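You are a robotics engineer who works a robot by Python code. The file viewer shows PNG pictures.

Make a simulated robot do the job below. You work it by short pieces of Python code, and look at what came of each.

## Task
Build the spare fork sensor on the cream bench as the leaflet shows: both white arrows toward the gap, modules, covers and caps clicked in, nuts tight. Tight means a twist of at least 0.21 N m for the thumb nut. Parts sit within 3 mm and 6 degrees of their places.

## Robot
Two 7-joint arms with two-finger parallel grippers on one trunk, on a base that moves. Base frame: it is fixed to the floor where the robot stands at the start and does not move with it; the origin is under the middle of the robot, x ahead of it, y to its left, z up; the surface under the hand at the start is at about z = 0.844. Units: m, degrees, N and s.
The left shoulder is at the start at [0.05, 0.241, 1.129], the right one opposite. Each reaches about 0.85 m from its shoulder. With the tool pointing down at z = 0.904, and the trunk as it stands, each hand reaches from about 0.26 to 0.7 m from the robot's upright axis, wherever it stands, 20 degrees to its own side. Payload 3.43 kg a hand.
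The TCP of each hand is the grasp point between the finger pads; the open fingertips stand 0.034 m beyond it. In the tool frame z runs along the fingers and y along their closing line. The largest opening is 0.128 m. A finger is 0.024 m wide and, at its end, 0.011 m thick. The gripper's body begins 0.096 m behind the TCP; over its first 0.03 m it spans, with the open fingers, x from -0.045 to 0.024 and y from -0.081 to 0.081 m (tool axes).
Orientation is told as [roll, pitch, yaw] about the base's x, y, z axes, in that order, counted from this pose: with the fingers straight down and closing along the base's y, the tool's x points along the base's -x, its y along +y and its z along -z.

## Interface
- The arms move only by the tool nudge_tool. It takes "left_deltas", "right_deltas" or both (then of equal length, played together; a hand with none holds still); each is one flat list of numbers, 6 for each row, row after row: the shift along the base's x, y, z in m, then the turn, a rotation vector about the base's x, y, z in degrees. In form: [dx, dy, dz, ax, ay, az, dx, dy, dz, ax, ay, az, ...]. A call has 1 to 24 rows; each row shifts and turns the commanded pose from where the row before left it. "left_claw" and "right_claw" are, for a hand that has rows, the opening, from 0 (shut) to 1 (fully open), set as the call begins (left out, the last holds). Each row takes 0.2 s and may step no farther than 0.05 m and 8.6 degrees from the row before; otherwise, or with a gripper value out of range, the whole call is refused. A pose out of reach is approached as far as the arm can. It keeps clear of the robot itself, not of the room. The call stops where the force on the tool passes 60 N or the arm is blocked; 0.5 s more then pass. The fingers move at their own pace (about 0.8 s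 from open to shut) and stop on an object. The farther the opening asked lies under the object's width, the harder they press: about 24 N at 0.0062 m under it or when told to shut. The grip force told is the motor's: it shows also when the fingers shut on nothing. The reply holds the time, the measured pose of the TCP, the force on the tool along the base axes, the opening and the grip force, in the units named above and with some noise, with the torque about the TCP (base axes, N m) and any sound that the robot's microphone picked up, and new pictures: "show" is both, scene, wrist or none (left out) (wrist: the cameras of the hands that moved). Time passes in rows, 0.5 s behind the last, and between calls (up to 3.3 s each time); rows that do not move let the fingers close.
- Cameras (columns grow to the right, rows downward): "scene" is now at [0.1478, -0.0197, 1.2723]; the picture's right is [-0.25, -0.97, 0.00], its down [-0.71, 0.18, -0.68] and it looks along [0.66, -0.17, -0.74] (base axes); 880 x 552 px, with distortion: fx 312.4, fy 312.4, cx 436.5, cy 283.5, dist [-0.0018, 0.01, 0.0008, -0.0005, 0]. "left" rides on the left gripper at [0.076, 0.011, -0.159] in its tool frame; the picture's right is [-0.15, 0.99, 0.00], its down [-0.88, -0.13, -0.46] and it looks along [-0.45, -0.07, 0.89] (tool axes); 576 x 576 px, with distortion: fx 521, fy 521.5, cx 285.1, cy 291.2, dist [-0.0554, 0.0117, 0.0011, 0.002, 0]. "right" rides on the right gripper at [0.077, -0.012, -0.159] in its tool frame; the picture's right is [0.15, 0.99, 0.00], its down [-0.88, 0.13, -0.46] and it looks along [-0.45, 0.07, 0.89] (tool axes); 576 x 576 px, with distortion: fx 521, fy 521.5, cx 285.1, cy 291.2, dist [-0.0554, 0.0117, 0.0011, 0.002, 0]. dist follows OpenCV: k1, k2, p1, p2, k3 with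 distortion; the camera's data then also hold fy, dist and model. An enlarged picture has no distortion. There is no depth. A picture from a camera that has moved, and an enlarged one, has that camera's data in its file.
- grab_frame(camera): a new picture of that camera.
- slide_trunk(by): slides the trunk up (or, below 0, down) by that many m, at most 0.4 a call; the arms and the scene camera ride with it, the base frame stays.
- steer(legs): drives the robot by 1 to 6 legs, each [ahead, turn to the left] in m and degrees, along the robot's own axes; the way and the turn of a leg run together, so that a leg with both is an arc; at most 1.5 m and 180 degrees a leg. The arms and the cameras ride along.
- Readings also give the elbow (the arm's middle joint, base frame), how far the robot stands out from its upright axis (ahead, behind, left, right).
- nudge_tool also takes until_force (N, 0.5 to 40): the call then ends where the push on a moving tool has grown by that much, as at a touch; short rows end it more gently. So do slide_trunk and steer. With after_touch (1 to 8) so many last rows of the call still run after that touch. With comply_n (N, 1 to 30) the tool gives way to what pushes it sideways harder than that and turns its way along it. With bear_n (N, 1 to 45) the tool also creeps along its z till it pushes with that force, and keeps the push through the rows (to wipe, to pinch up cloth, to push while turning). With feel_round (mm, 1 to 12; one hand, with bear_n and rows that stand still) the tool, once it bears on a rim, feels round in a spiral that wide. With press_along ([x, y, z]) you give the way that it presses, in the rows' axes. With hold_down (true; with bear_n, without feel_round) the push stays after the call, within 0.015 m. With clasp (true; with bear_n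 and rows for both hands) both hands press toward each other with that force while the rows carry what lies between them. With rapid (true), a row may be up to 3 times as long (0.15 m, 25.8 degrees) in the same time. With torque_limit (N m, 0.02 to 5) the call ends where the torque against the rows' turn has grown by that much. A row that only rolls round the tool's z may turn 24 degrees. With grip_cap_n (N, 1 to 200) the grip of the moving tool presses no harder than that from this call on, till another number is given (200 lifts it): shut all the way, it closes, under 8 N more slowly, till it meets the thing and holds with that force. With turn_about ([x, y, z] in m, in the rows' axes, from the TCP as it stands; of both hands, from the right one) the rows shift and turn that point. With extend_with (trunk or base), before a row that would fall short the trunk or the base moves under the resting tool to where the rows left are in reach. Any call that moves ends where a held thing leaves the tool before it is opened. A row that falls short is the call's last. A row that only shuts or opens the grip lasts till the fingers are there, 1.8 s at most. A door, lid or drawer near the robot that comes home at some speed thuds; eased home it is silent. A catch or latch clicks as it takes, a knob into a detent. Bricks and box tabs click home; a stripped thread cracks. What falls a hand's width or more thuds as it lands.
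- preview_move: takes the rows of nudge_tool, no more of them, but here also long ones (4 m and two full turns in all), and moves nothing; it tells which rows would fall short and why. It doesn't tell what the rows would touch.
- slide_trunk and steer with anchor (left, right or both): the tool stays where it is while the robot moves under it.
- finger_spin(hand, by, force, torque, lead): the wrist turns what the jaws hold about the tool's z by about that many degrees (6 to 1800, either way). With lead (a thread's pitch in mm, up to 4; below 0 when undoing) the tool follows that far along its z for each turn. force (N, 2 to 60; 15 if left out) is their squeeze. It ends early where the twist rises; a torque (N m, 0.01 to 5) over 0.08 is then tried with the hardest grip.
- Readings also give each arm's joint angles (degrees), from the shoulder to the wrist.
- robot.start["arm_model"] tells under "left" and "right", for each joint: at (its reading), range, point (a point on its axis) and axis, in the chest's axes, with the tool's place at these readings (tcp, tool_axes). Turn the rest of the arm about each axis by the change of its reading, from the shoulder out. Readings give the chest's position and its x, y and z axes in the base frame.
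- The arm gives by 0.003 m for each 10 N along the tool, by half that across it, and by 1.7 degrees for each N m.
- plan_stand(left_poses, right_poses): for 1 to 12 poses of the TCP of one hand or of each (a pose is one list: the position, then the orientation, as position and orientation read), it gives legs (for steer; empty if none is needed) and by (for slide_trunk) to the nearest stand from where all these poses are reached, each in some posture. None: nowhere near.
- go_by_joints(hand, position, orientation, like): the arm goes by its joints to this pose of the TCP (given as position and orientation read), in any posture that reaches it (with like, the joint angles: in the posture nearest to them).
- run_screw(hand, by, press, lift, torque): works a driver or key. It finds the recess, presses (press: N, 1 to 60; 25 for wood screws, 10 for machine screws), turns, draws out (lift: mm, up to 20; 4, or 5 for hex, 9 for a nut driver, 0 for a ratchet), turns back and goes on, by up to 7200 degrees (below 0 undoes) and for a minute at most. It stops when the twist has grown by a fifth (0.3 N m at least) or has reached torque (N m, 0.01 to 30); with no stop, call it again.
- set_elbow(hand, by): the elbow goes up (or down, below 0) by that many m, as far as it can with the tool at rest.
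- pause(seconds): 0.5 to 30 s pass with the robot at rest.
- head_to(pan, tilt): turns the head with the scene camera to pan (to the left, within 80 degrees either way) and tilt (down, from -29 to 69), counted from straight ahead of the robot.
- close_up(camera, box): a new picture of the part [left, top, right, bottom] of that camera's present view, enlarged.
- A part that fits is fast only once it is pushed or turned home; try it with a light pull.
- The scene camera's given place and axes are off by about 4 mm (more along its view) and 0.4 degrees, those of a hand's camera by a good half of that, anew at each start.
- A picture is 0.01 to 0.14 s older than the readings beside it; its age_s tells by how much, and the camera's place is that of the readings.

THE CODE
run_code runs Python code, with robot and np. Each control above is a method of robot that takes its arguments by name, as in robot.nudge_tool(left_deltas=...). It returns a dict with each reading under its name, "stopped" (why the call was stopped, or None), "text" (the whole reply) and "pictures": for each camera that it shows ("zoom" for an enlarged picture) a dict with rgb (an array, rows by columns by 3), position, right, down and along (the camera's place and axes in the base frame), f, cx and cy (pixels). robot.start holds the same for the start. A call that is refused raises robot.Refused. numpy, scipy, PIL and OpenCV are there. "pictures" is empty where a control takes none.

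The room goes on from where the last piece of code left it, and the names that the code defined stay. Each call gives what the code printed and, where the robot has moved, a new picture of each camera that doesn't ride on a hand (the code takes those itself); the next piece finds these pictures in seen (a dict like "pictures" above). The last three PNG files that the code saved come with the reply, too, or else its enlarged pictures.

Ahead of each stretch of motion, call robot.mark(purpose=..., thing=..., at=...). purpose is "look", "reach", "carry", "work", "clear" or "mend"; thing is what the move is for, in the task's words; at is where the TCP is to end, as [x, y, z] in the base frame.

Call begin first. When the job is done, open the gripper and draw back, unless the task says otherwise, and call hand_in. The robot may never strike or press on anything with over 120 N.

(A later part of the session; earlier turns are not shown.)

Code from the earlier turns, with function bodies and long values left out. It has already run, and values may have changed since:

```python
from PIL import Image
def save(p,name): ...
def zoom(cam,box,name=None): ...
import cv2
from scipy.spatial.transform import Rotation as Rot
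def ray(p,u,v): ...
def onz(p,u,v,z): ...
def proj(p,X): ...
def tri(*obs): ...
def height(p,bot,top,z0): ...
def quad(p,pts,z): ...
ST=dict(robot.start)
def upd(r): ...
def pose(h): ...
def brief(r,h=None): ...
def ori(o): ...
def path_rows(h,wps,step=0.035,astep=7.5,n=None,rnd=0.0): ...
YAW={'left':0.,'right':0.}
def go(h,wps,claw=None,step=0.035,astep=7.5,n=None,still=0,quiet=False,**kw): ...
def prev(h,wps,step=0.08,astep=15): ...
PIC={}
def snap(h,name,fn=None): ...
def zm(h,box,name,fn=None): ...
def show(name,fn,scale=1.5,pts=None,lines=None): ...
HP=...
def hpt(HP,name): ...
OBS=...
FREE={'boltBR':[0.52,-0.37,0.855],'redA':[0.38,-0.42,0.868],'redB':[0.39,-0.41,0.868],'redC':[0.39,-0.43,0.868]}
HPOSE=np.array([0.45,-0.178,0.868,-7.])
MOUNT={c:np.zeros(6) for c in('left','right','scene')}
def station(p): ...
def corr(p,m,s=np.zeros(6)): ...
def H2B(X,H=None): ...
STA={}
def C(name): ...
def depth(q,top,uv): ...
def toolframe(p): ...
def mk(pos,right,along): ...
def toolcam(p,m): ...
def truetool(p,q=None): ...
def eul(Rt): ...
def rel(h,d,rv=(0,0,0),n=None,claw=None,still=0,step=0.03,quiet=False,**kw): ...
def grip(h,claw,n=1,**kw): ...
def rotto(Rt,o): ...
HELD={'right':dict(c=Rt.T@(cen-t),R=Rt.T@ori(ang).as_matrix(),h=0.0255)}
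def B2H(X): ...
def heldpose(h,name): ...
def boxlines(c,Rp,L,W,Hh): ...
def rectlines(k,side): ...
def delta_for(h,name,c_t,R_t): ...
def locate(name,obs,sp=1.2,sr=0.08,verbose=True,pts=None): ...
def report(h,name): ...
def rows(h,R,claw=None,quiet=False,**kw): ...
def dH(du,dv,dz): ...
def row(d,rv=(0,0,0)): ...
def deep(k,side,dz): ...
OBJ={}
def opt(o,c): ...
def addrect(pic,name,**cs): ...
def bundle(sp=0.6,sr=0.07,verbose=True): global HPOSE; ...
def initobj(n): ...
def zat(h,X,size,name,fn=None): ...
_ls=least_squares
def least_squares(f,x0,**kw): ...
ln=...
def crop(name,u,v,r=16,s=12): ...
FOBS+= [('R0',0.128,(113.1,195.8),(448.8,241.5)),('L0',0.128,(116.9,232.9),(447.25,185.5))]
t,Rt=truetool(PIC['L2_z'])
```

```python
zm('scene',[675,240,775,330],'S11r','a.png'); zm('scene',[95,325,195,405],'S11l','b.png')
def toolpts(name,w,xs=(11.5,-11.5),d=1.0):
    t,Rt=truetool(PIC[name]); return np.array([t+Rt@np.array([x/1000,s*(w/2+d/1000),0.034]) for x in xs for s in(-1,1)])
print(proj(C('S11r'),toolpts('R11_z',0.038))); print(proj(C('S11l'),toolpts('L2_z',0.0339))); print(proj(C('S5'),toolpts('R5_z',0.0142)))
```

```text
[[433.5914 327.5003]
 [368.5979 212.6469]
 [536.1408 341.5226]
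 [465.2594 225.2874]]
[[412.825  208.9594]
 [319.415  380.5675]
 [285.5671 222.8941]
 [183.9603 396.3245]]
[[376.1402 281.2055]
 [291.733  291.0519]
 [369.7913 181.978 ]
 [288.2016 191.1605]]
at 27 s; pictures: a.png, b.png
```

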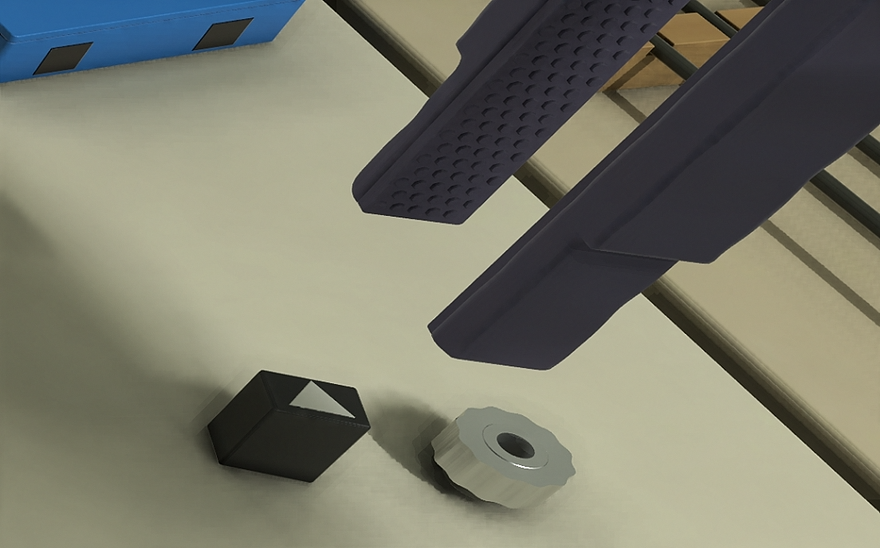

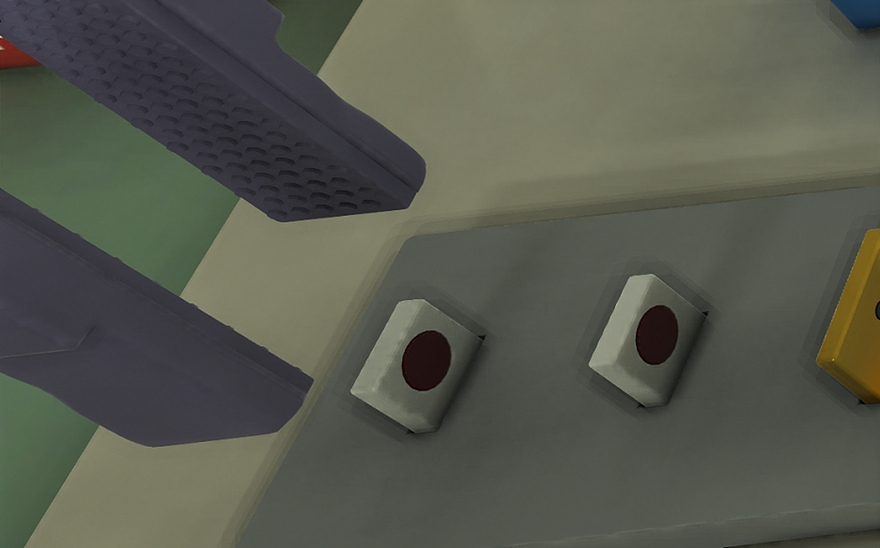

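```python
src=None
OBS['S11r']={'blkA':(311,380),'blkB':(290,404),'blkC':(356,418)}
OBS['R11_z']={'blkA':(399,316),'blkB':(310,214),'blkC':(274,365)}
OBS['S_right'].update({'blkA':(613,401),'blkB':(595,418),'blkC':(644,427)})
for k in 'ABC': FREE['blk'+k]=tri((C('S11r'),*OBS['S11r']['blk'+k]),(C('R11_z'),*OBS['R11_z']['blk'+k]))[0]
addrect('S11l','lens1',bl=(398,300),br=(424,298),fr=(374,389),fl=(350,392))
addrect('S11l','lens2',bl=(629,275),br=(654,273),fr=(612,364),fl=(588,366))
SF=[('S11r','R11_z',0.038,[(1,-1,427,326),(1,1,363,212),(-1,1,462,225)]),('S11l','L2_z',0.0339,[(1,-1,409,208),(1,1,314,380),(-1,-1,281,222)]),('S5','R5_z',0.0142,[(1,-1,372,279),(1,1,290,292)])]
def bundle(sp=0.6,sr=0.07,verbose=True):
    global HPOSE
    hk=list(HP); fk=list(FREE); sk=sorted({station(PIC[n]) for n in OBS}); ck=list(MOUNT); ok=list(OBJ)
    x0=np.r_[np.ravel([HP[k] for k in hk]),np.ravel([FREE[k] for k in fk])*1000,HPOSE[:3]*1000,HPOSE[3],np.ravel([MOUNT[c] for c in ck]),np.ravel([STA.get(s,np.zeros(6)) for s in sk]),np.ravel([OBJ[k] for k in ok]),11.5,1.0]
    def un(x):
        i=0; hp={k:x[4*j:4*j+4] for j,k in enumerate(hk)}; i=4*len(hk)
        fr={k:x[i+3*j:i+3*j+3]/1000 for j,k in enumerate(fk)}; i+=3*len(fk)
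        H=np.r_[x[i:i+3]/1000,x[i+3]]; i+=4
        M={c:x[i+6*j:i+6*j+6] for j,c in enumerate(ck)}; i+=6*len(ck)
        S={s:x[i+6*j:i+6*j+6] for j,s in enumerate(sk)}; i+=6*len(sk)
        O={s:x[i+6*j:i+6*j+6] for j,s in enumerate(ok)}
        return hp,fr,H,M,S,O
    cache={}
    def res(x,det=False):
        hp,fr,H,M,S,O=un(x); out=[]; D={}
        hkey=np.r_[np.ravel(list(hp.values())),H].tobytes()
        for n,o in OBS.items():
            p=PIC[n]; st=S[station(p)]
            key=(n,M[p['cam']].tobytes(),st.tobytes(),hkey if any('.' in k for k in o) else 0,b''.join((fr[k] if k in fr else O[k.split(':')[0]]).tobytes() for k in o if '.' not in k))
            if key not in cache:
                q=corr(p,M[p['cam']],st)
                X=np.array([fr[k] if k in fr else opt(O[k.split(':')[0]],k.split(':')[1]) if ':' in k else H2B(hpt(hp,k),H) for k in o])
                cache[key]=proj(q,X)-np.array(list(o.values()))
            e=cache[key]; w=np.array([1.6 if ':' in k else 0.8 for k in o])[:,None]
            out.append((e/w).ravel()); D[n]=round(float(np.sqrt((e**2).mean())),2)
        for n,w,a,b in FOBS:
            key=('f',n,M[PIC[n]['cam']].tobytes(),x[-2:].tobytes())
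            if key not in cache:
                q=toolcam(PIC[n],M[PIC[n]['cam']]); y=w/2+x[-1]/1000
                cache[key]=proj(q,np.array([[x[-2]/1000,-y,0.034],[x[-2]/1000,y,0.034]]))-np.array([a,b])
            e=cache[key]; out.append(e.ravel()/(PIC[n]['f']*0.0002/0.2)); D['f'+n]=e.ravel().round(1)
        for sn,hn,w,L in SF:
            s1=S[station(PIC[sn])]; s2=S[station(PIC[hn])]
            key=('sf',sn,M['scene'].tobytes(),s1.tobytes(),s2.tobytes(),x[-2:].tobytes())
            if key not in cache:
                t,Rt=toolframe(PIC[hn]); dR=Rot.from_rotvec(s2[3:],degrees=True).as_matrix(); c=np.array(PIC[hn]['position'])
                t=c+s2[:3]/1000+dR@(t-c); Rt=dR@Rt
                X=np.array([t+Rt@np.array([a*x[-2]/1000,b*(w/2+x[-1]/1000),0.034]) for a,b,_,_ in L])
                cache[key]=proj(corr(PIC[sn],M['scene'],s1),X)-np.array([l[2:] for l in L])
            e=cache[key]; out.append(e.ravel()/1.5); D['sf'+sn]=e.ravel().round(1)
        for c in ck: out.append(M[c]/(np.r_[4,4,6,.4,.4,.4] if c=='scene' else np.r_[2,2,3,.25,.25,.25]))
        for s in sk: out.append(S[s]/np.r_[sp,sp,sp,sr,sr,sr])
        out.append([hp['mod'][0]+62,hp['stud'][3],(x[-2]-11.5)/0.7,(x[-1]-1.2)/0.4])
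        return D if det else np.concatenate(out)
    r=least_squares(res,x0,loss='soft_l1',f_scale=2,max_nfev=15); hp,fr,HPOSE,M,S,O=un(r.x)
    HP.update(hp); FREE.update(fr); MOUNT.update(M); STA.update(S); OBJ.update(O)
    if verbose:
        print(res(r.x,True),r.x[-2:]); print('H',HPOSE); print(MOUNT)
        for k in OBJ: print(k,OBJ[k].round(2))
        for s in S:
            if np.abs(S[s][:3]).max()>0.6: print(s[0],np.array(s[1:]),S[s].round(2))
bundle()
t,Rt=truetool(PIC['L2_z']); o=OBJ['lens1']
tgt=o[:3]/1000+[0,0,0.034-0.009]; print(tgt,tgt-t)
robot.mark(purpose='reach',thing='lens',at=list(tgt))
rel('left',tgt-t,rotto(Rt,o[3]+90),n=3,still=1)
zm('left',[215,160,355,300],'L3_z','a.png')
```

```text
{'R1_prong': 0.53, 'R1_back': 0.55, 'R0_0': 0.91, 'R0_1': 0.58, 'R2_back': 0.47, 'R2_red': 0.15, 'R1_red': 0.14, 'S_right': 0.96, 'S_left': 0.38, 'S_fork': 0.68, 'R3_z': 0.19, 'R5_z': 0.53, 'S5': 0.83, 'R6_z': 0.67, 'L0_1': 0.68, 'L0_0': 0.52, 'S_tray2': 1.0, 'S_tray': 0.48, 'L2_z': 1.17, 'L1_z': 0.9, 'L1': 0.04, 'S_cover': 0.52, 'L2_y': 1.65, 'S11r': 0.37, 'R11_z': 0.11, 'S11l': 0.79, 'fR2_fing': array([-0.5,  0.7,  1. , -0.5]), 'fL2_z': array([-0.8, -2.4, -0.4,  0.3]), 'fR0': array([0.7, 0.1, 0.1, 0.8]), 'fL0': array([0.1, 0.1, 0.5, 0.4]), 'sfS11r': array([-0.1, -0.1, -0.3, -0.4, -1.5, -0.5]), 'sfS11l': array([ 0.3,  0.1,  2. , -0.7, -1. ,  0.3]), 'sfS5': array([ 3. ,  1.7,  1.2, -1.5])} [11.6636  0.9255]
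H [ 0.4414 -0.1826  0.8621 -6.7695]
{'left': array([ 1.0914,  0.23  ,  0.5428, -0.3539,  0.0128, -0.0692]), 'right': array([ 2.3864, -0.3469,  3.7666,  0.286 , -0.005 ,  0.1232]), 'scene': array([ 3.0374,  3.2432, -0.3806, -0.303 ,  0.2369, -0.1556])}
lens1 [434.98 322.09 868.99  -6.49  20.01   4.7 ]
lens2 [429.78 278.5  868.91  -6.52  20.38   4.55]
ap1 [424.55 234.83 868.87  -6.27  30.22   3.75]
ap2 [419.5  191.12 868.83  -6.98  29.74   3.6 ]
brd1 [414.26 147.25 868.65  -7.1   49.91   2.93]
brd2 [408.9  103.33 868.22  -7.06  49.81   2.94]
left [0.4101 0.244  1.0877] [ 0.    0.78  0.14  0.03 -0.    0.02]
left [0.4153 0.2366 1.2794] [ 0.44 -0.6   0.01 -0.05 -0.05 -0.03]
right [ 0.3515 -0.3565  1.0533] [ 0.01  0.66 -0.31  0.03  0.   -0.  ]
right [ 0.3608 -0.349   1.1231] [-0.96 -0.04  0.19  0.01  0.03  0.01]
right [ 0.3906 -0.2064  1.2224] [ 0.42 -1.1   1.31 -0.04 -0.02 -0.06]
[0.435  0.3221 0.894 ] [ 0.0045  0.0026 -0.0352]
left p [0.4364, 0.3246, 0.8952] o [-0.2, 0.2, 83.4] F [-0.1, -0.4, 0.2] T [-0.01, 0.0, -0.03] w 0.0339 g 0.2 q [104.5, 63.3, -108.2, 106.8, -85.1, 83.1, -54.5]
t 27.8 stopped: None ["left joints allow a turn about the tool's z of: [110.0, -220.0]"]
at 28 s; pictures: scene, a.png
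```

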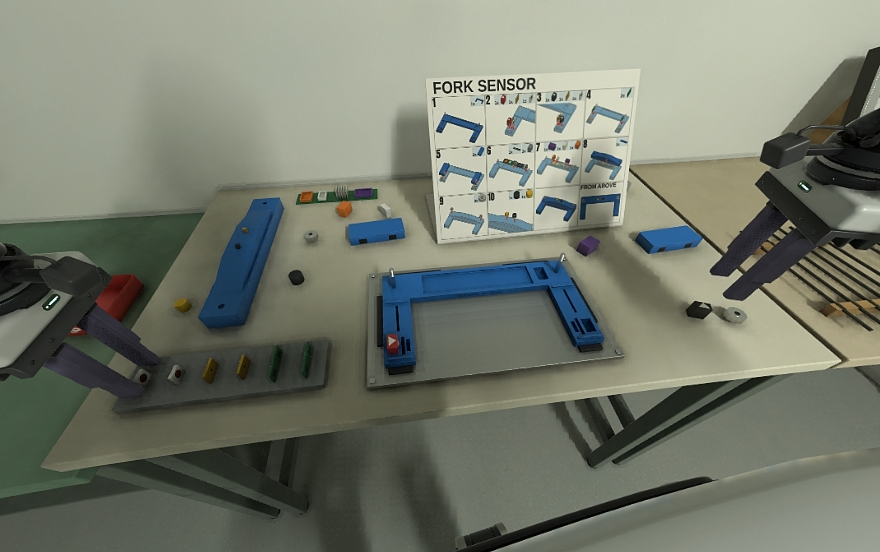

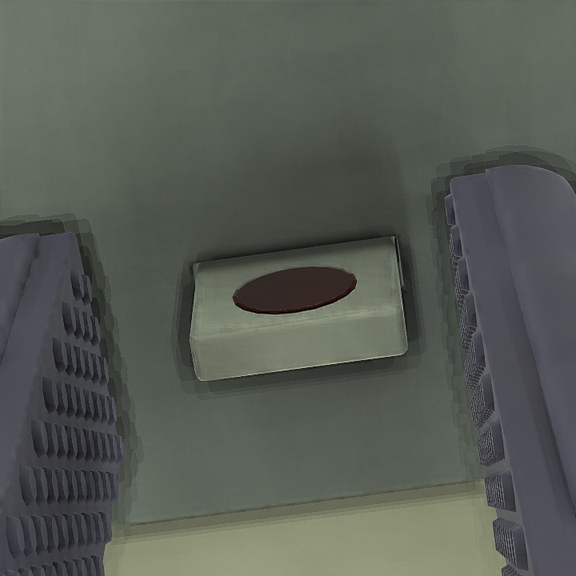

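```python
def objpts(n): return {f'{n}:{c}':opt(OBJ[n],c) for c in('fl','fr','bl','br')}
def loc_obj(pic,n,add=True,**cs):
    o={f'{n}:{c}':uv for c,uv in cs.items()}; locate(pic,o,sp=0.7,pts=objpts(n))
    if add: OBS.setdefault(pic,{}).update(o)
    t,Rt=truetool(PIC[pic]); c=Rt.T@(OBJ[n][:3]/1000-t); Rr=Rt.T@ori(OBJ[n][3]).as_matrix()
    print('tool',t,eul(Rt).round(2),'obj in tool',(c*1000).round(2)); return c,Rr
c,Rr=loc_obj('L3_z','lens1',br=(189,335),fr=(403,307),fl=(409,354),bl=(197,382))
```

```text
L3_z station [ 0.45  0.99  0.39  0.04 -0.04  0.04] res px [-0.2  1.1 -0.1 -0.6  0.  -0.7  0.3  0.4]
tool [0.4369 0.3225 0.8947] [ 0.03  0.24 83.49] obj in tool [ 0.53  1.9  25.68]
at 28 s; pictures: none, as the robot has not moved
```

```python
t,Rt=truetool(PIC['L3_z'])
rel('left',Rt@np.array([0.0003,0.0018,0.0005]),n=1,still=1,quiet=True)
p=zm('left',[215,160,355,300],'L4_z','a.png'); print(toolframe(p)[0]-toolframe(PIC['L3_z'])[0])
grip('left',0)
p=zm('left',[215,160,355,300],'L5_z','b.png'); print(toolframe(p)[0]-toolframe(PIC['L3_z'])[0])
```

```text
[-0.0025 -0.0001  0.0007]
left p [0.4365, 0.3223, 0.8934] o [-0.2, 0.1, 83.4] F [0.3, 0.2, 0.5] T [0.03, -0.02, 0.01] w 0.0188 g 24.1 q [104.6, 63.6, -108.2, 107.4, -85.3, 83.1, -54.1]
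t 29.0 stopped: None ["left joints allow a turn about the tool's z of: [110.0, -220.0]"]
[-0.0024 -0.0001  0.0008]
at 29 s; pictures: scene, a.png, b.png
```

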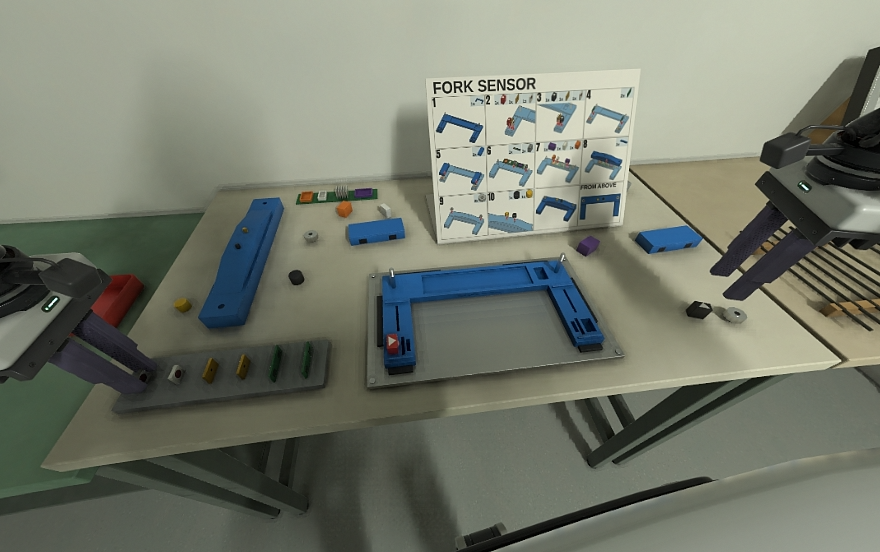

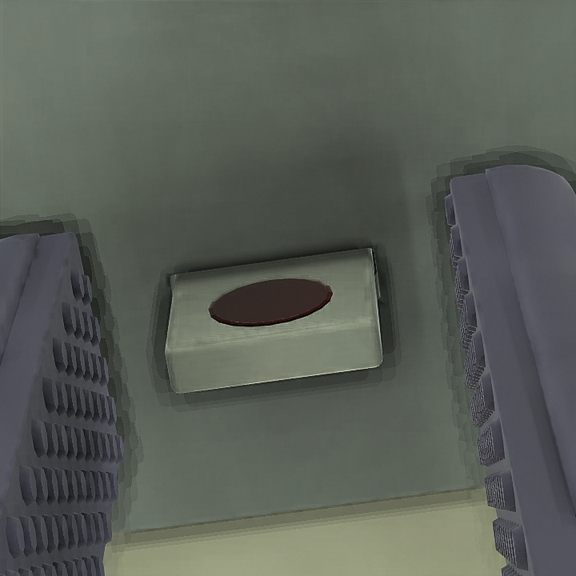

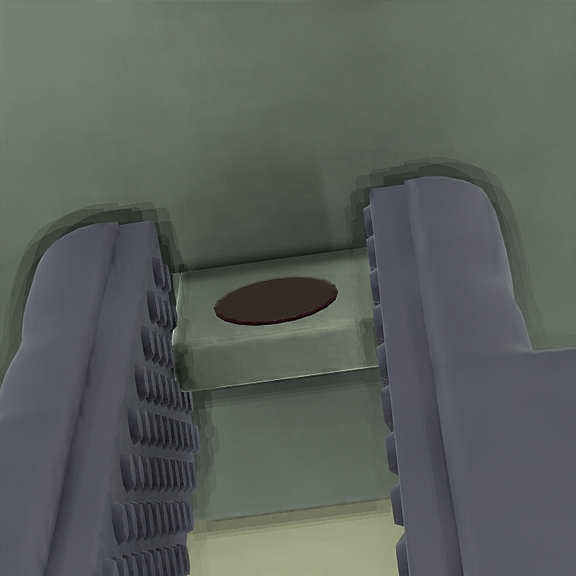

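```python
c,Rr=loc_obj('L4_z','lens1',br=(164,346),fr=(378,318),fl=(384,365),bl=(172,394))
c[1]=0; HELD['left']=dict(c=c,R=Rr,h=0.024)
RH=ori(HPOSE[3]).as_matrix()
def tcp_for(h,c_t,R_t):
    Rt2=R_t@HELD[h]['R'].T; return c_t-Rt2@HELD[h]['c'],eul(Rt2)
def slot(k,side,z): return H2B([HP[k][0]/1000,{'L':1,'R':-1,'0':1}[side]*HP[k][1]/1000,z])
def go_true(h,name,wps,**kw):
    """as go, but from the camera-measured pose of picture name (the arm has not moved since)"""
    t,Rt=truetool(PIC[name]); ST[h+'_position']=list(t); ST[h+'_orientation']=list(eul(Rt)); return go(h,wps,**kw)
tg,e=tcp_for('left',slot('lens','L',0.024+0.008),RH); print(tg,e)
t,Rt=truetool(PIC['L4_z'])
robot.mark(purpose='carry',thing='lens',at=list(tg-[0,0,0.018]))
go_true('left','L4_z',[(t+[0,0,0.022],None),(t+[-0.003,-0.02,0.045],None),(tg+[0.003,0.01,0.022],list(e)),(tg,list(e))],still=1,step=0.035)
snap('left','L6','a.png'); zm('left',[205,150,365,310],'L6_z','b.png'); zm('scene',[372,305,442,380],'S12','c.png')
```

```text
L4_z station [ 0.41  0.74 -0.39  0.02 -0.02  0.03] res px [ 0.   1.4 -0.6 -0.1 -0.1 -0.4  0.7 -0.5]
tool [0.4344 0.3221 0.8945] [-0.11  0.21 83.44] obj in tool [-0.2  -0.56 25.55]
[ 0.3954 -0.044   0.9197] [-0.1108  0.2146 83.1618]
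left p [0.3972, -0.0422, 0.9183] o [0.0, 0.1, 82.9] F [-0.1, 0.5, -0.5] T [0.02, -0.01, 0.05] w 0.0188 g 23.7 q [104.2, 5.4, -101.4, 93.2, -76.2, 79.4, -12.0]
t 32.6 stopped: None ["left joints allow a turn about the tool's z of: [160.0, -210.0]"]
at 33 s; pictures: scene, a.png, b.png, c.png
```

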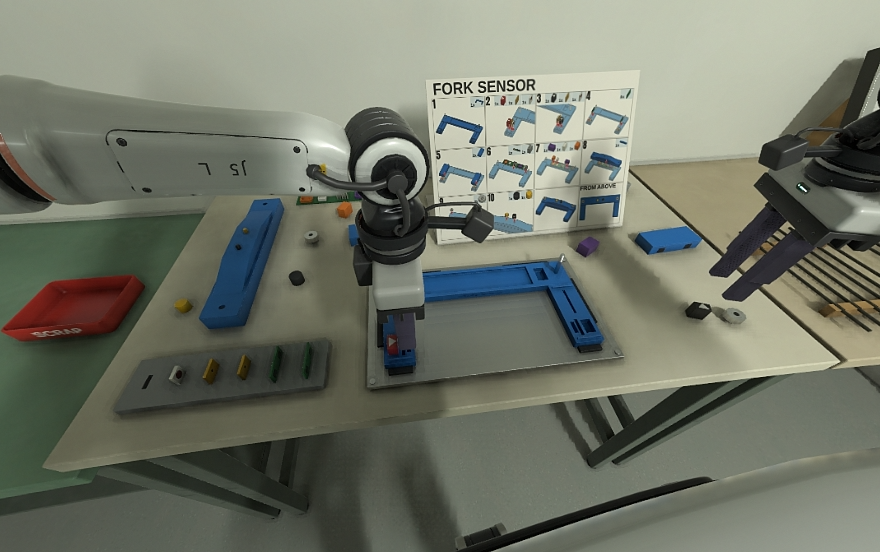

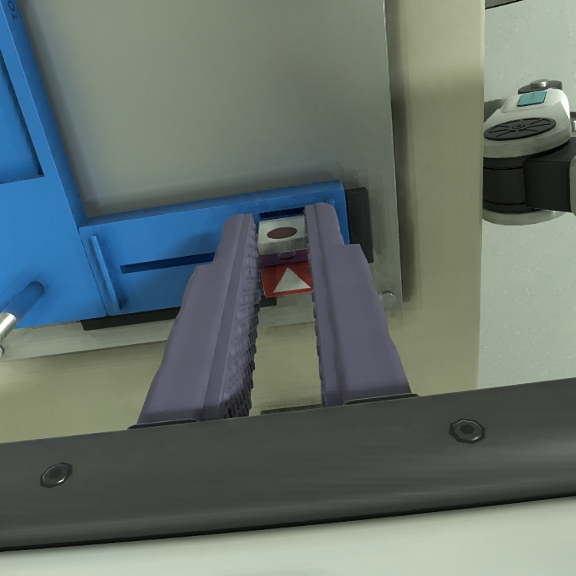

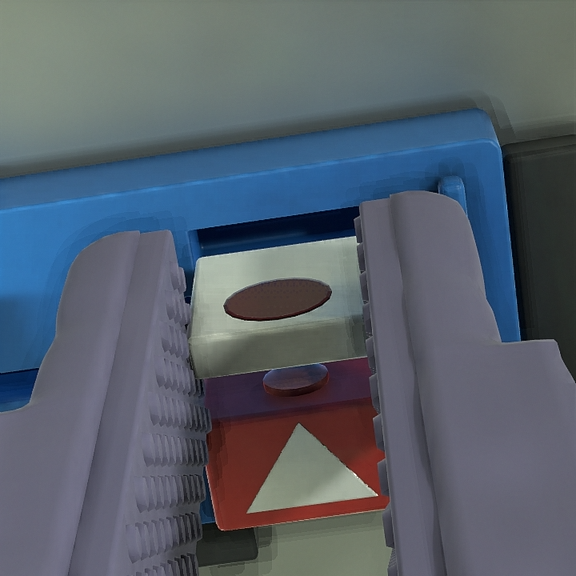

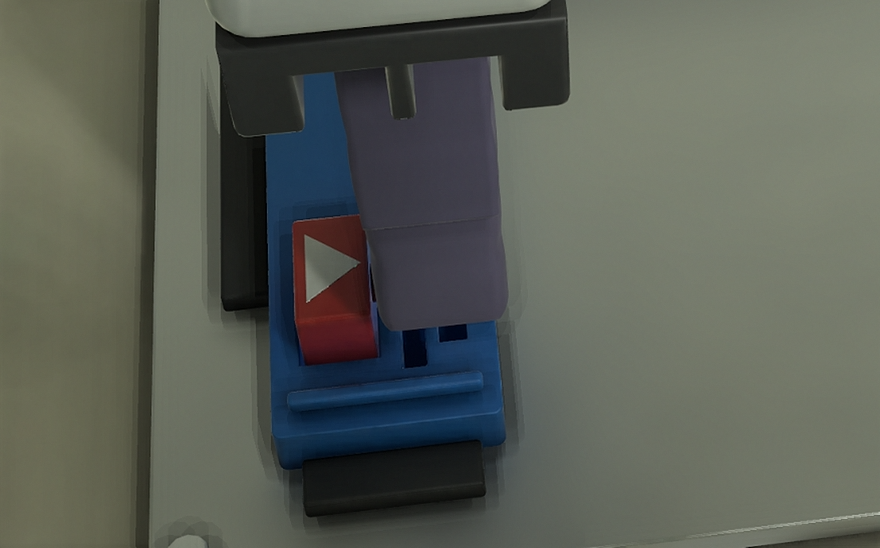

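```python
zm('left',[0,160,200,360],'L6_b','a.png')
c,Rp,t,Rt=heldpose('left','L6_z')
show(C('L6_z'),'b.png',1.5,lines=boxlines(c,Rp,0.020,0.0047,0.024)+rectlines('lens','L'))
report('left','L6_z')
```

```text
tool [ 0.3959 -0.0436  0.9194] [-0.03  0.17 82.99] | bottom in H [-61.57 132.78   7.73] rot in H [ 0.04  0.08 -0.17]
at 33 s; pictures: a.png, b.png
```

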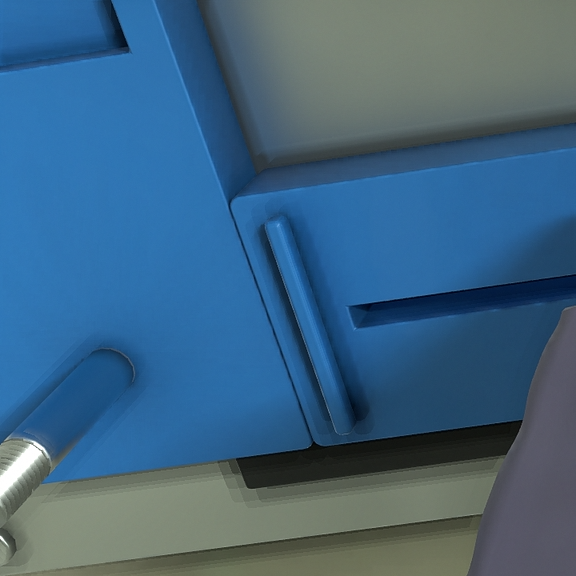

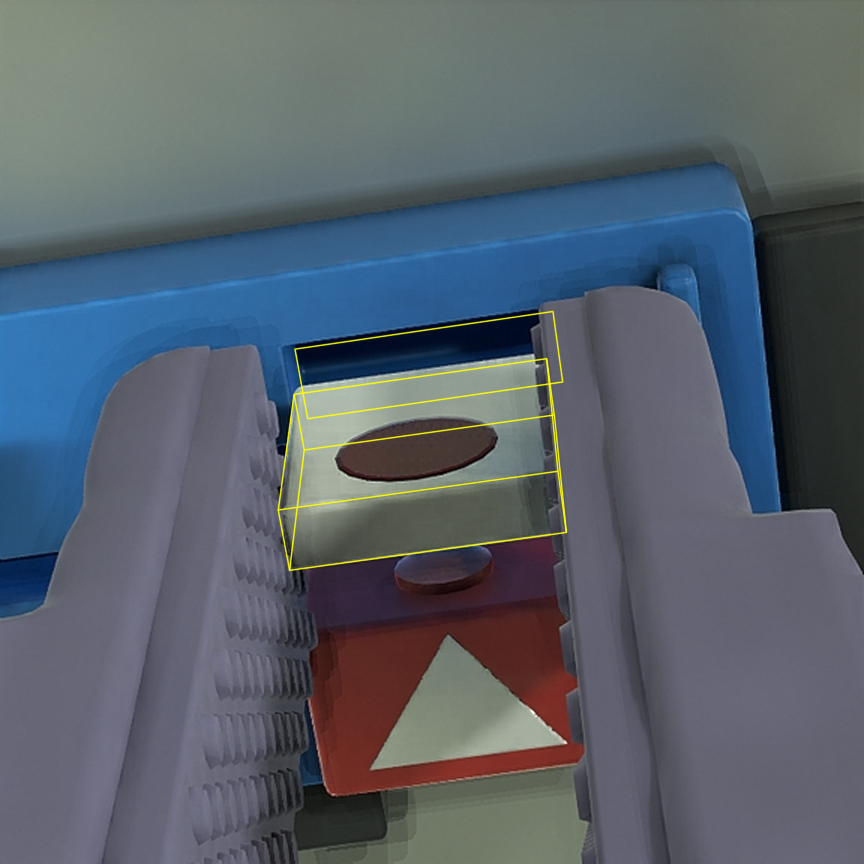

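```python
HELD['left']['h']=0.026
OBS['L6_z']={'lens.L.bi':(187,230),'r2A':(299,423),'r2B':(378,496),'r2C':(246,513)}
OBS['L6_b']={'brd.L.bi':(346,306),'brd.L.bo':(353,329),'main.0.fl':(131,52)}
OBS['S12']={'ap.L.fo':(404,368),'ap.L.fi':(428,365),'lens.L.fo':(440,343),'lens.L.fi':(467,339),'mod.L.fo':(302,366),'mod.L.fi':(380,358),'r2A':(361,262),'r2B':(307,303),'r2C':(304,234)}
for k in 'ABC': FREE['r2'+k]=tri((C('S12'),*OBS['S12']['r2'+k]),(C('L6_z'),*OBS['L6_z']['r2'+k]))[0]
bundle()
print([B2H(FREE['r2'+k])*1000 for k in 'ABC'])
t,Rt=truetool(PIC['L4_z']); c=Rt.T@(OBJ['lens1'][:3]/1000-t); c[1]=0; HELD['left'].update(c=c,R=Rt.T@ori(OBJ['lens1'][3]).as_matrix()); print(c)
report('left','L6_z'); print(HP['lens'])
c,Rp,t,Rt=heldpose('left','L6_z')
show(C('L6_z'),'b.png',1.5,lines=boxlines(c,Rp,0.020,0.005,0.026)+rectlines('lens','L'))
```

```text
{'R1_prong': 0.52, 'R1_back': 0.57, 'R0_0': 0.96, 'R0_1': 0.62, 'R2_back': 0.55, 'R2_red': 0.16, 'R1_red': 0.13, 'S_right': 0.95, 'S_left': 0.37, 'S_fork': 0.67, 'R3_z': 0.2, 'R5_z': 0.56, 'S5': 0.8, 'R6_z': 0.74, 'L0_1': 0.7, 'L0_0': 0.53, 'S_tray2': 1.04, 'S_tray': 0.5, 'L2_z': 1.05, 'L1_z': 0.9, 'L1': 0.04, 'S_cover': 0.58, 'L2_y': 1.65, 'S11r': 0.39, 'R11_z': 0.12, 'S11l': 0.82, 'L3_z': 0.35, 'L4_z': 0.49, 'L6_z': 0.21, 'L6_b': 1.12, 'S12': 0.65, 'fR2_fing': array([-0.5,  0.7,  0.9, -0.7]), 'fL2_z': array([-0.7, -2.7, -0.7,  0.1]), 'fR0': array([0.6, 0.1, 0.2, 0.7]), 'fL0': array([-0. ,  0.1,  0.5,  0.4]), 'sfS11r': array([-0.1, -0.2, -0.2, -0.4, -1.9, -0.6]), 'sfS11l': array([ 0. ,  0.3,  1.9, -0.8, -0.7,  0.4]), 'sfS5': array([ 2.7,  1.5,  1.4, -1.8])} [11.6044  0.8882]
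H [ 0.4416 -0.1828  0.8617 -6.7943]
{'left': array([ 1.0593,  1.0911,  0.8828, -0.1205,  0.029 , -0.0827]), 'right': array([ 2.4717, -0.365 ,  4.0171,  0.2719, -0.0315,  0.131 ]), 'scene': array([ 3.0789,  3.3275, -0.1454, -0.2994,  0.2376, -0.1598])}
lens1 [434.63 321.58 869.17  -6.72  19.99   4.73]
lens2 [429.47 278.1  869.04  -6.51  20.36   4.54]
ap1 [424.25 234.45 869.04  -6.25  30.2    3.74]
ap2 [419.18 190.76 869.04  -6.96  29.71   3.6 ]
brd1 [413.96 146.93 868.89  -7.06  49.87   2.92]
brd2 [408.6  103.05 868.49  -7.    49.77   2.94]
left [0.4153 0.2366 1.2794] [ 0.69 -0.93 -0.13 -0.08 -0.07 -0.04]
right [ 0.3608 -0.349   1.1231] [-0.86 -0.1   0.22  0.01  0.03 -0.  ]
right [ 0.3906 -0.2064  1.2224] [ 0.45 -1.2   1.24 -0.05 -0.02 -0.06]
[array([-62.2173, 149.1383,  16.8267]), array([-70.1746, 160.1511,  16.6576]), array([-54.0801, 160.1871,  16.4933])]
[-0.0003  0.      0.0257]
tool [ 0.3952 -0.0433  0.9194] [ 0.01  0.18 83.01] | bottom in H [-62.64 133.23   6.01] rot in H [ 0.04  0.1  -0.33]
[-62.0019 132.3246  21.0479   5.9973]
at 33 s; pictures: b.png
```

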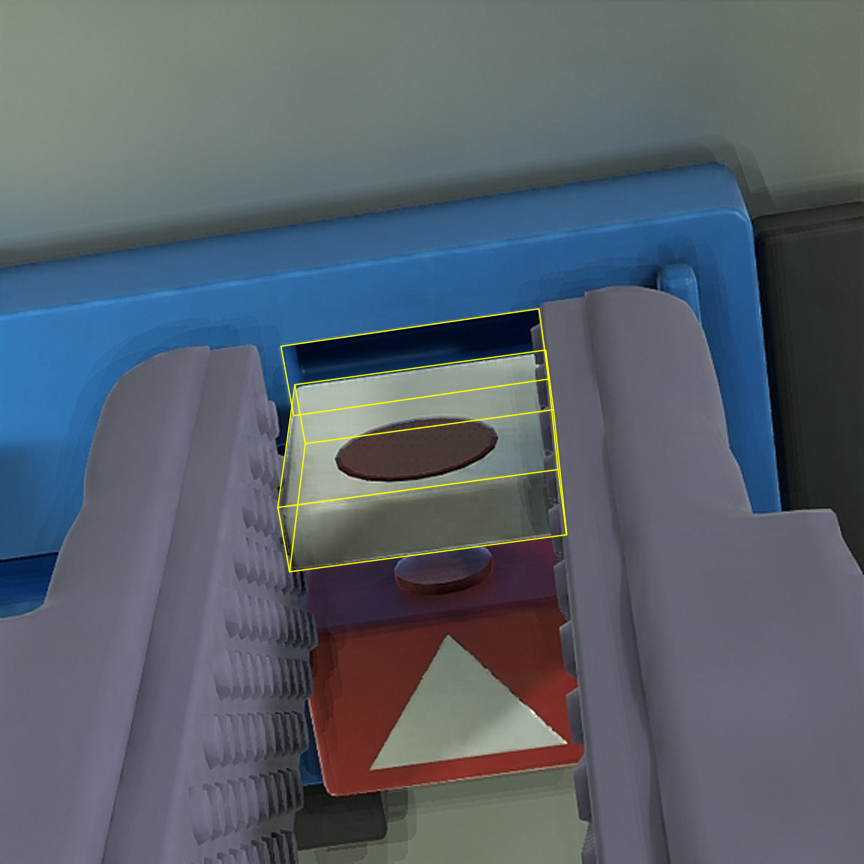

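```python
RH=ori(HPOSE[3]).as_matrix()
d,rv=delta_for('left','L6_z',slot('lens','L',0.026+0.002),RH); print(d*1000,rv)
rel('left',d,[0,0,rv[2]],n=2,still=1)
zm('left',[205,150,365,310],'L7_z','a.png'); zm('left',[0,160,200,360],'L7_b','b.png')
```

```text
[ 0.4422 -0.9249 -4.012 ] [-0.0571 -0.0972  0.3284]
left p [0.3966, -0.0431, 0.9147] o [0.0, 0.0, 83.4] F [-0.7, 0.3, 0.1] T [0.01, 0.0, 0.0] w 0.0188 g 24.0 q [103.8, 5.1, -101.7, 92.9, -76.5, 79.1, -11.5]
t 33.3 stopped: None ["left joints allow a turn about the tool's z of: [160.0, -200.0]"]
at 33 s; pictures: scene, a.png, b.png
```

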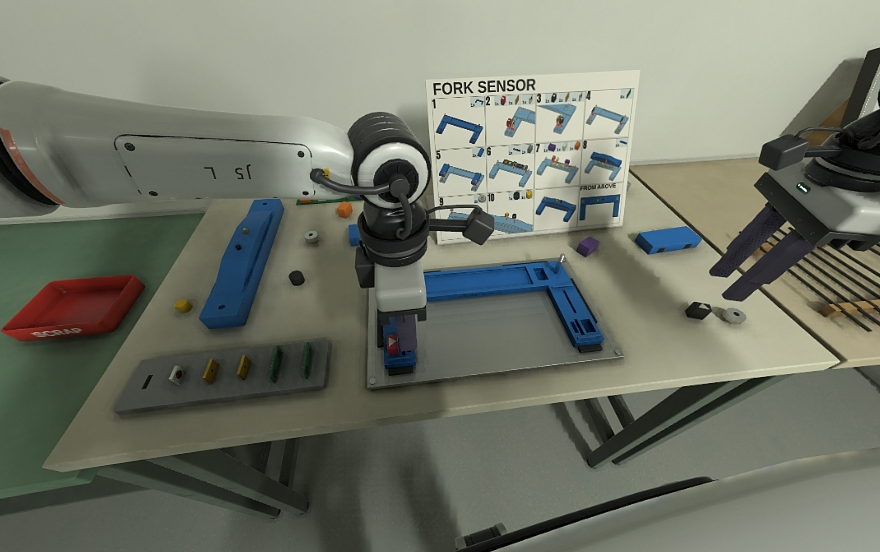

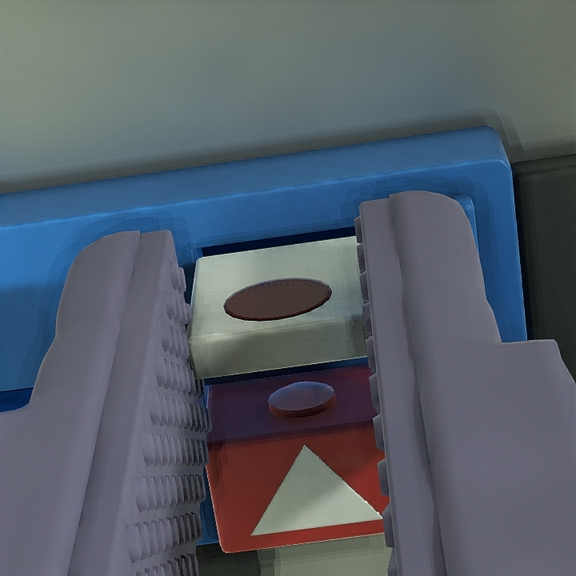

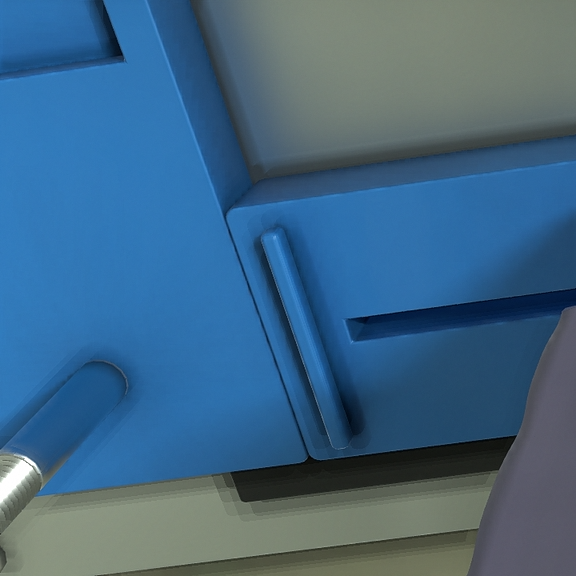

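```python
def locate2(obsd,sp=0.8,sr=0.07,add=True,verbose=True):
    """one station from several enlargements taken at the same place"""
    names=list(obsd); p0=PIC[names[0]]
    def X_(k): return FREE[k] if k in FREE else opt(OBJ[k.split(':')[0]],k.split(':')[1]) if ':' in k else H2B(hpt(HP,k))
    D=[(PIC[n],np.array([X_(k) for k in o]),np.array(list(o.values()),float)) for n,o in obsd.items()]
    f=lambda s:np.r_[np.concatenate([((proj(corr(p,MOUNT[p['cam']],s),X)-U)/0.8).ravel() for p,X,U in D]),s/np.r_[sp,sp,sp,sr,sr,sr]]
    r=least_squares(f,np.zeros(6),loss='soft_l1',f_scale=2)
    for n in names:
        STA[station(PIC[n])]=r.x
        if add: OBS.setdefault(n,{}).update(obsd[n])
    if verbose: print('station',r.x.round(2),'res px',(r.fun[:-6]*0.8).round(1))
def bottom(h,name):
    c,Rp,t,Rt=heldpose(h,name); return B2H(c-Rp[:,2]*HELD[h]['h'])*1000
def insert(h,name,uv,depth,force=4,maxerr=1.2,extra=3):
    b=bottom(h,name); e=np.array(uv)-b[:2]; print('bottom',b.round(2),'error',e.round(2))
    if np.abs(e).max()>maxerr: print('too far off, not inserted'); return
    first=min(0.6,max(b[2]-1,0)); rest=b[2]-first+depth+extra; n=int(np.ceil(rest/2))
    R=[row(dH(e[0],e[1],-first))]+([row(dH(0,0,0))] if np.abs(e).max()>0.4 else [])+[row(dH(0,0,-rest/n))]*n
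    r=rows(h,R,until_force=force)
    p=zm(h,[205,150,365,310],name+'_in','a.png'); dz=(toolframe(p)[0]-toolframe(PIC[name])[0])*1000
    print('moved',dz.round(2),'bottom z now',round(b[2]+dz[2],2))
locate2({'L7_z':{'lens.L.bi':(191,249),'r2A':(304,444),'r2C':(250,535)},'L7_b':{'brd.L.bi':(344,319),'brd.L.bo':(351,342),'main.0.fl':(126,62)}})
report('left','L7_z')
robot.mark(purpose='work',thing='lens',at=[0.3957,-0.044,0.903])
insert('left','L7_z',(-62,HP['lens'][1]),10)
```

```text
station [-1.12  0.15  0.97 -0.    0.07 -0.08] res px [ 0.3 -0.2  0.1  0.9 -0.6  0.4  0.6  0.1  0.6 -1.  -0.8 -0.5]
tool [ 0.3956 -0.0448  0.916 ] [ 0.15  0.15 83.44] | bottom in H [-62.17 131.88   2.68] rot in H [0.08 0.24 0.1 ]
bottom [-62.17 131.88   2.68] error [0.17 0.45]
left p [0.3967, -0.0437, 0.9035] o [0.0, 0.0, 83.4] F [0.5, 1.0, 0.4] T [0.02, 0.0, 0.0] w 0.0188 g 23.8 q [102.6, 4.9, -102.7, 93.0, -77.8, 78.0, -11.2]
t 35.8 stopped: stopped in row 10 (left hand): the force on the tool changed by as much as was asked; the commanded pose now lies on the row's line, as far along as the tool got ["left joints allow a turn about the tool's z of: [160.0, -200.0]", "stopped in row 10 (left hand): the force on the tool changed by as much as was asked; the commanded pose now lies on the row's line, as far along as the tool got"]
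moved [  0.01  -0.17 -13.16] bottom z now -10.48
at 36 s; pictures: scene, a.png
```

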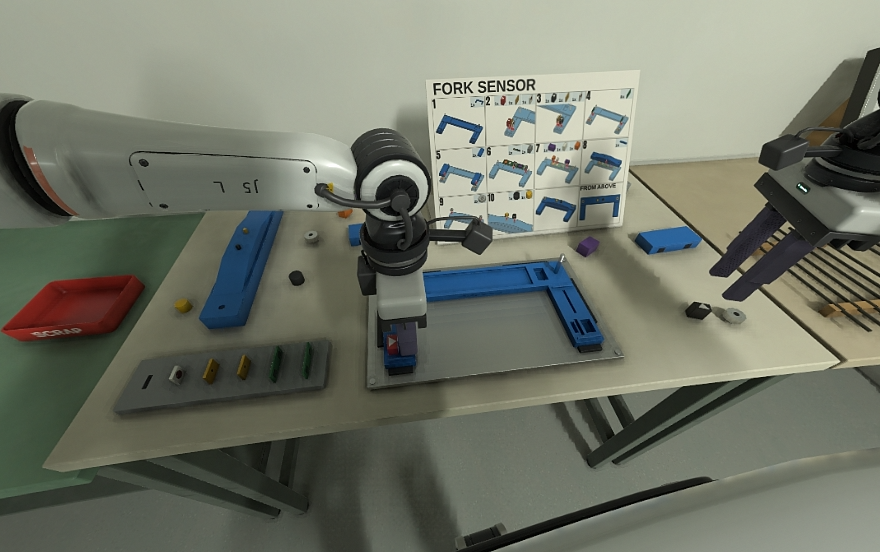

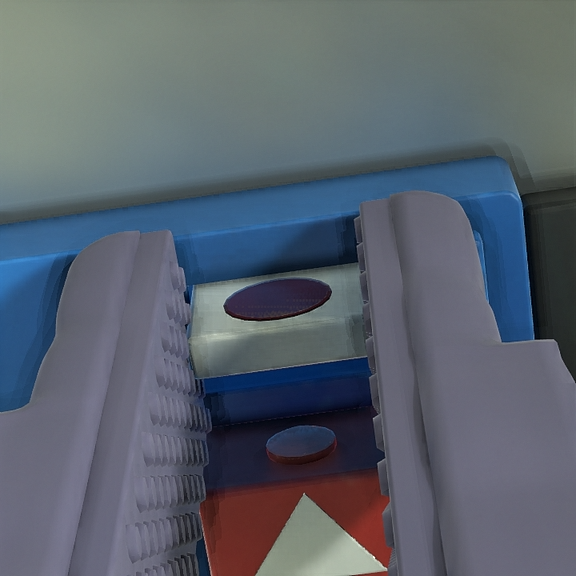

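```python
def release_and_reach(h,thing_done,thing,open1,claw,tg,yaw,up=0.022,hi=0.018,name=None,step=0.04,mid=None):
    p0=toolframe(snap(h,'_tmp'))[0]
    robot.mark(purpose='clear',thing=thing_done,at=list(p0+[0,0,up]))
    grip(h,open1,quiet=True)
    robot.mark(purpose='reach',thing=thing,at=[float(x) for x in tg])
    tg=np.array(tg); dxy=(tg-p0)*[1,1,0]; u=dxy/np.linalg.norm(dxy); zt=max(p0[2]+up,tg[2]+up)+hi
    w=[(p0+[0,0,up],None),(np.r_[(p0+u*0.025)[:2],zt],None)]+(mid or [])+[(np.r_[(tg-u*0.02)[:2],zt],yaw),(tg+[0,0,up],yaw),(tg,yaw)]
    return go_true(h,'_tmp',w,claw=claw,step=step,still=1)
o=OBJ['ap1']; tg=o[:3]/1000+[0,0,0.034-0.009]
release_and_reach('left','lens','yellow plate',0.25,0.345,tg,83.3)
zm('left',[205,160,365,320],'L8_z','a.png'); zm('scene',[372,305,442,380],'S13','b.png')
```

```text
left p [0.4246, 0.2368, 0.8937] o [0.1, 0.0, 83.4] F [-0.3, 0.1, -0.8] T [-0.01, 0.0, -0.01] w 0.0439 g 0.0 q [103.9, 52.6, -107.7, 111.9, -84.5, 80.7, -39.1]
t 39.1 stopped: None ["left joints allow a turn about the tool's z of: [130.0, -210.0]"]
at 39 s; pictures: scene, a.png, b.png
```

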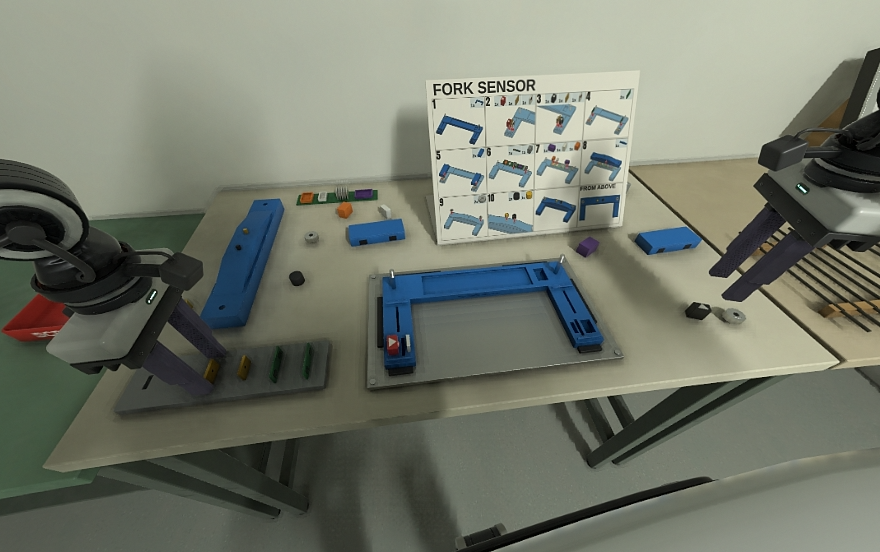

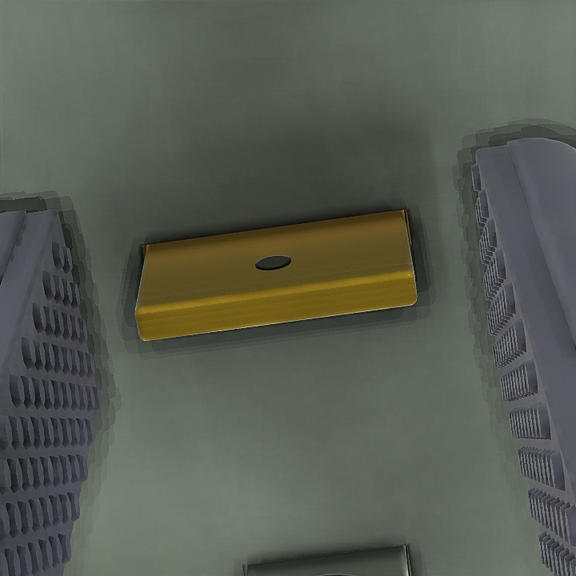

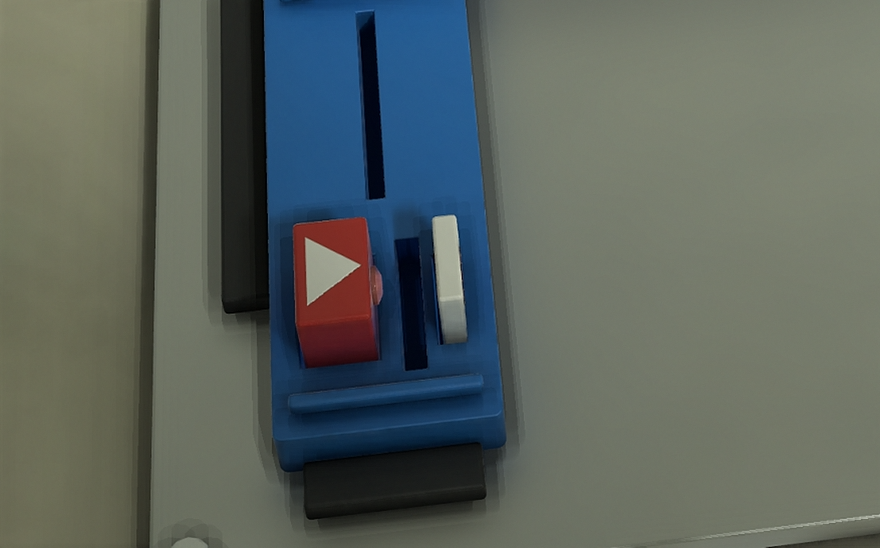

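```python
def take(h,pic,n,height,tol=0.0007,**cs):
    c,Rr=loc_obj(pic,n,**cs); t,Rt=truetool(PIC[pic])
    if abs(c[1])>tol:
        rel(h,Rt@np.array([0,c[1]*0.85,0]),n=1,still=1,quiet=True); print('centred')
    grip(h,0)
    c[1]=0; HELD[h]=dict(c=c,R=Rr,h=height)
def carry(h,thing,c_t,R_t,up=0.024,hi=0.02,step=0.04,drop=0.018,mid=None):
    tg,e=tcp_for(h,c_t,R_t); p0=toolframe(snap(h,'_tmp'))[0]
    e[2]+=360*round((YAW[h]+dyaw(h,e[2])-e[2])/360)
    dxy=(tg-p0)*[1,1,0]; u=dxy/np.linalg.norm(dxy); zt=max(p0[2]+up+hi,tg[2]+hi)
    robot.mark(purpose='carry',thing=thing,at=[float(x) for x in tg-[0,0,drop]])
    w=[(p0+[0,0,up],None),(np.r_[(p0+u*0.025)[:2],zt],None)]+(mid or [])+[(np.r_[(tg-u*0.012)[:2],zt],list(e)),(tg+[0,0,0.008],list(e)),(tg,list(e))]
    return go_true(h,'_tmp',w,still=1,step=step)
def dyaw(h,y): return (y-YAW[h]+180)%360-180
take('left','L8_z','ap1',0.026,br=(134,310),fr=(413,270),fl=(417,304),bl=(141,342))
zm('left',[205,160,365,320],'L9_z','b.png')
carry('left','yellow plate',slot('ap','L',0.026+0.021),RH,drop=0.031)
zm('left',[205,160,365,320],'L10_z','a.png'); zm('left',[0,160,200,360],'L10_b','c.png')
```

```text
L8_z station [-0.3  -0.73  1.74 -0.01 -0.    0.02] res px [-0.4  0.4  0.6  0.3  0.8 -1.1 -0.9  0.2]
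tool [0.4237 0.2344 0.8959] [ 0.13  0.22 83.5 ] obj in tool [-0.25 -0.6  26.89]
left p [0.4246, 0.2367, 0.8938] o [0.0, 0.0, 83.4] F [0.9, -1.1, 0.6] T [-0.01, 0.0, -0.01] w 0.0292 g 24.0 q [103.9, 52.6, -107.8, 111.9, -84.6, 80.7, -39.0]
t 40.0 stopped: None ["left joints allow a turn about the tool's z of: [130.0, -210.0]"]
left p [0.3959, -0.0353, 0.9365] o [0.0, -0.2, 82.9] F [-0.2, -0.2, -0.3] T [-0.02, -0.05, -0.03] w 0.0292 g 24.5 q [106.3, 6.9, -100.5, 94.1, -74.2, 80.7, -12.6]
t 42.7 stopped: None ["left joints allow a turn about the tool's z of: [160.0, -210.0]"]
at 43 s; pictures: scene, b.png, a.png, c.png
```

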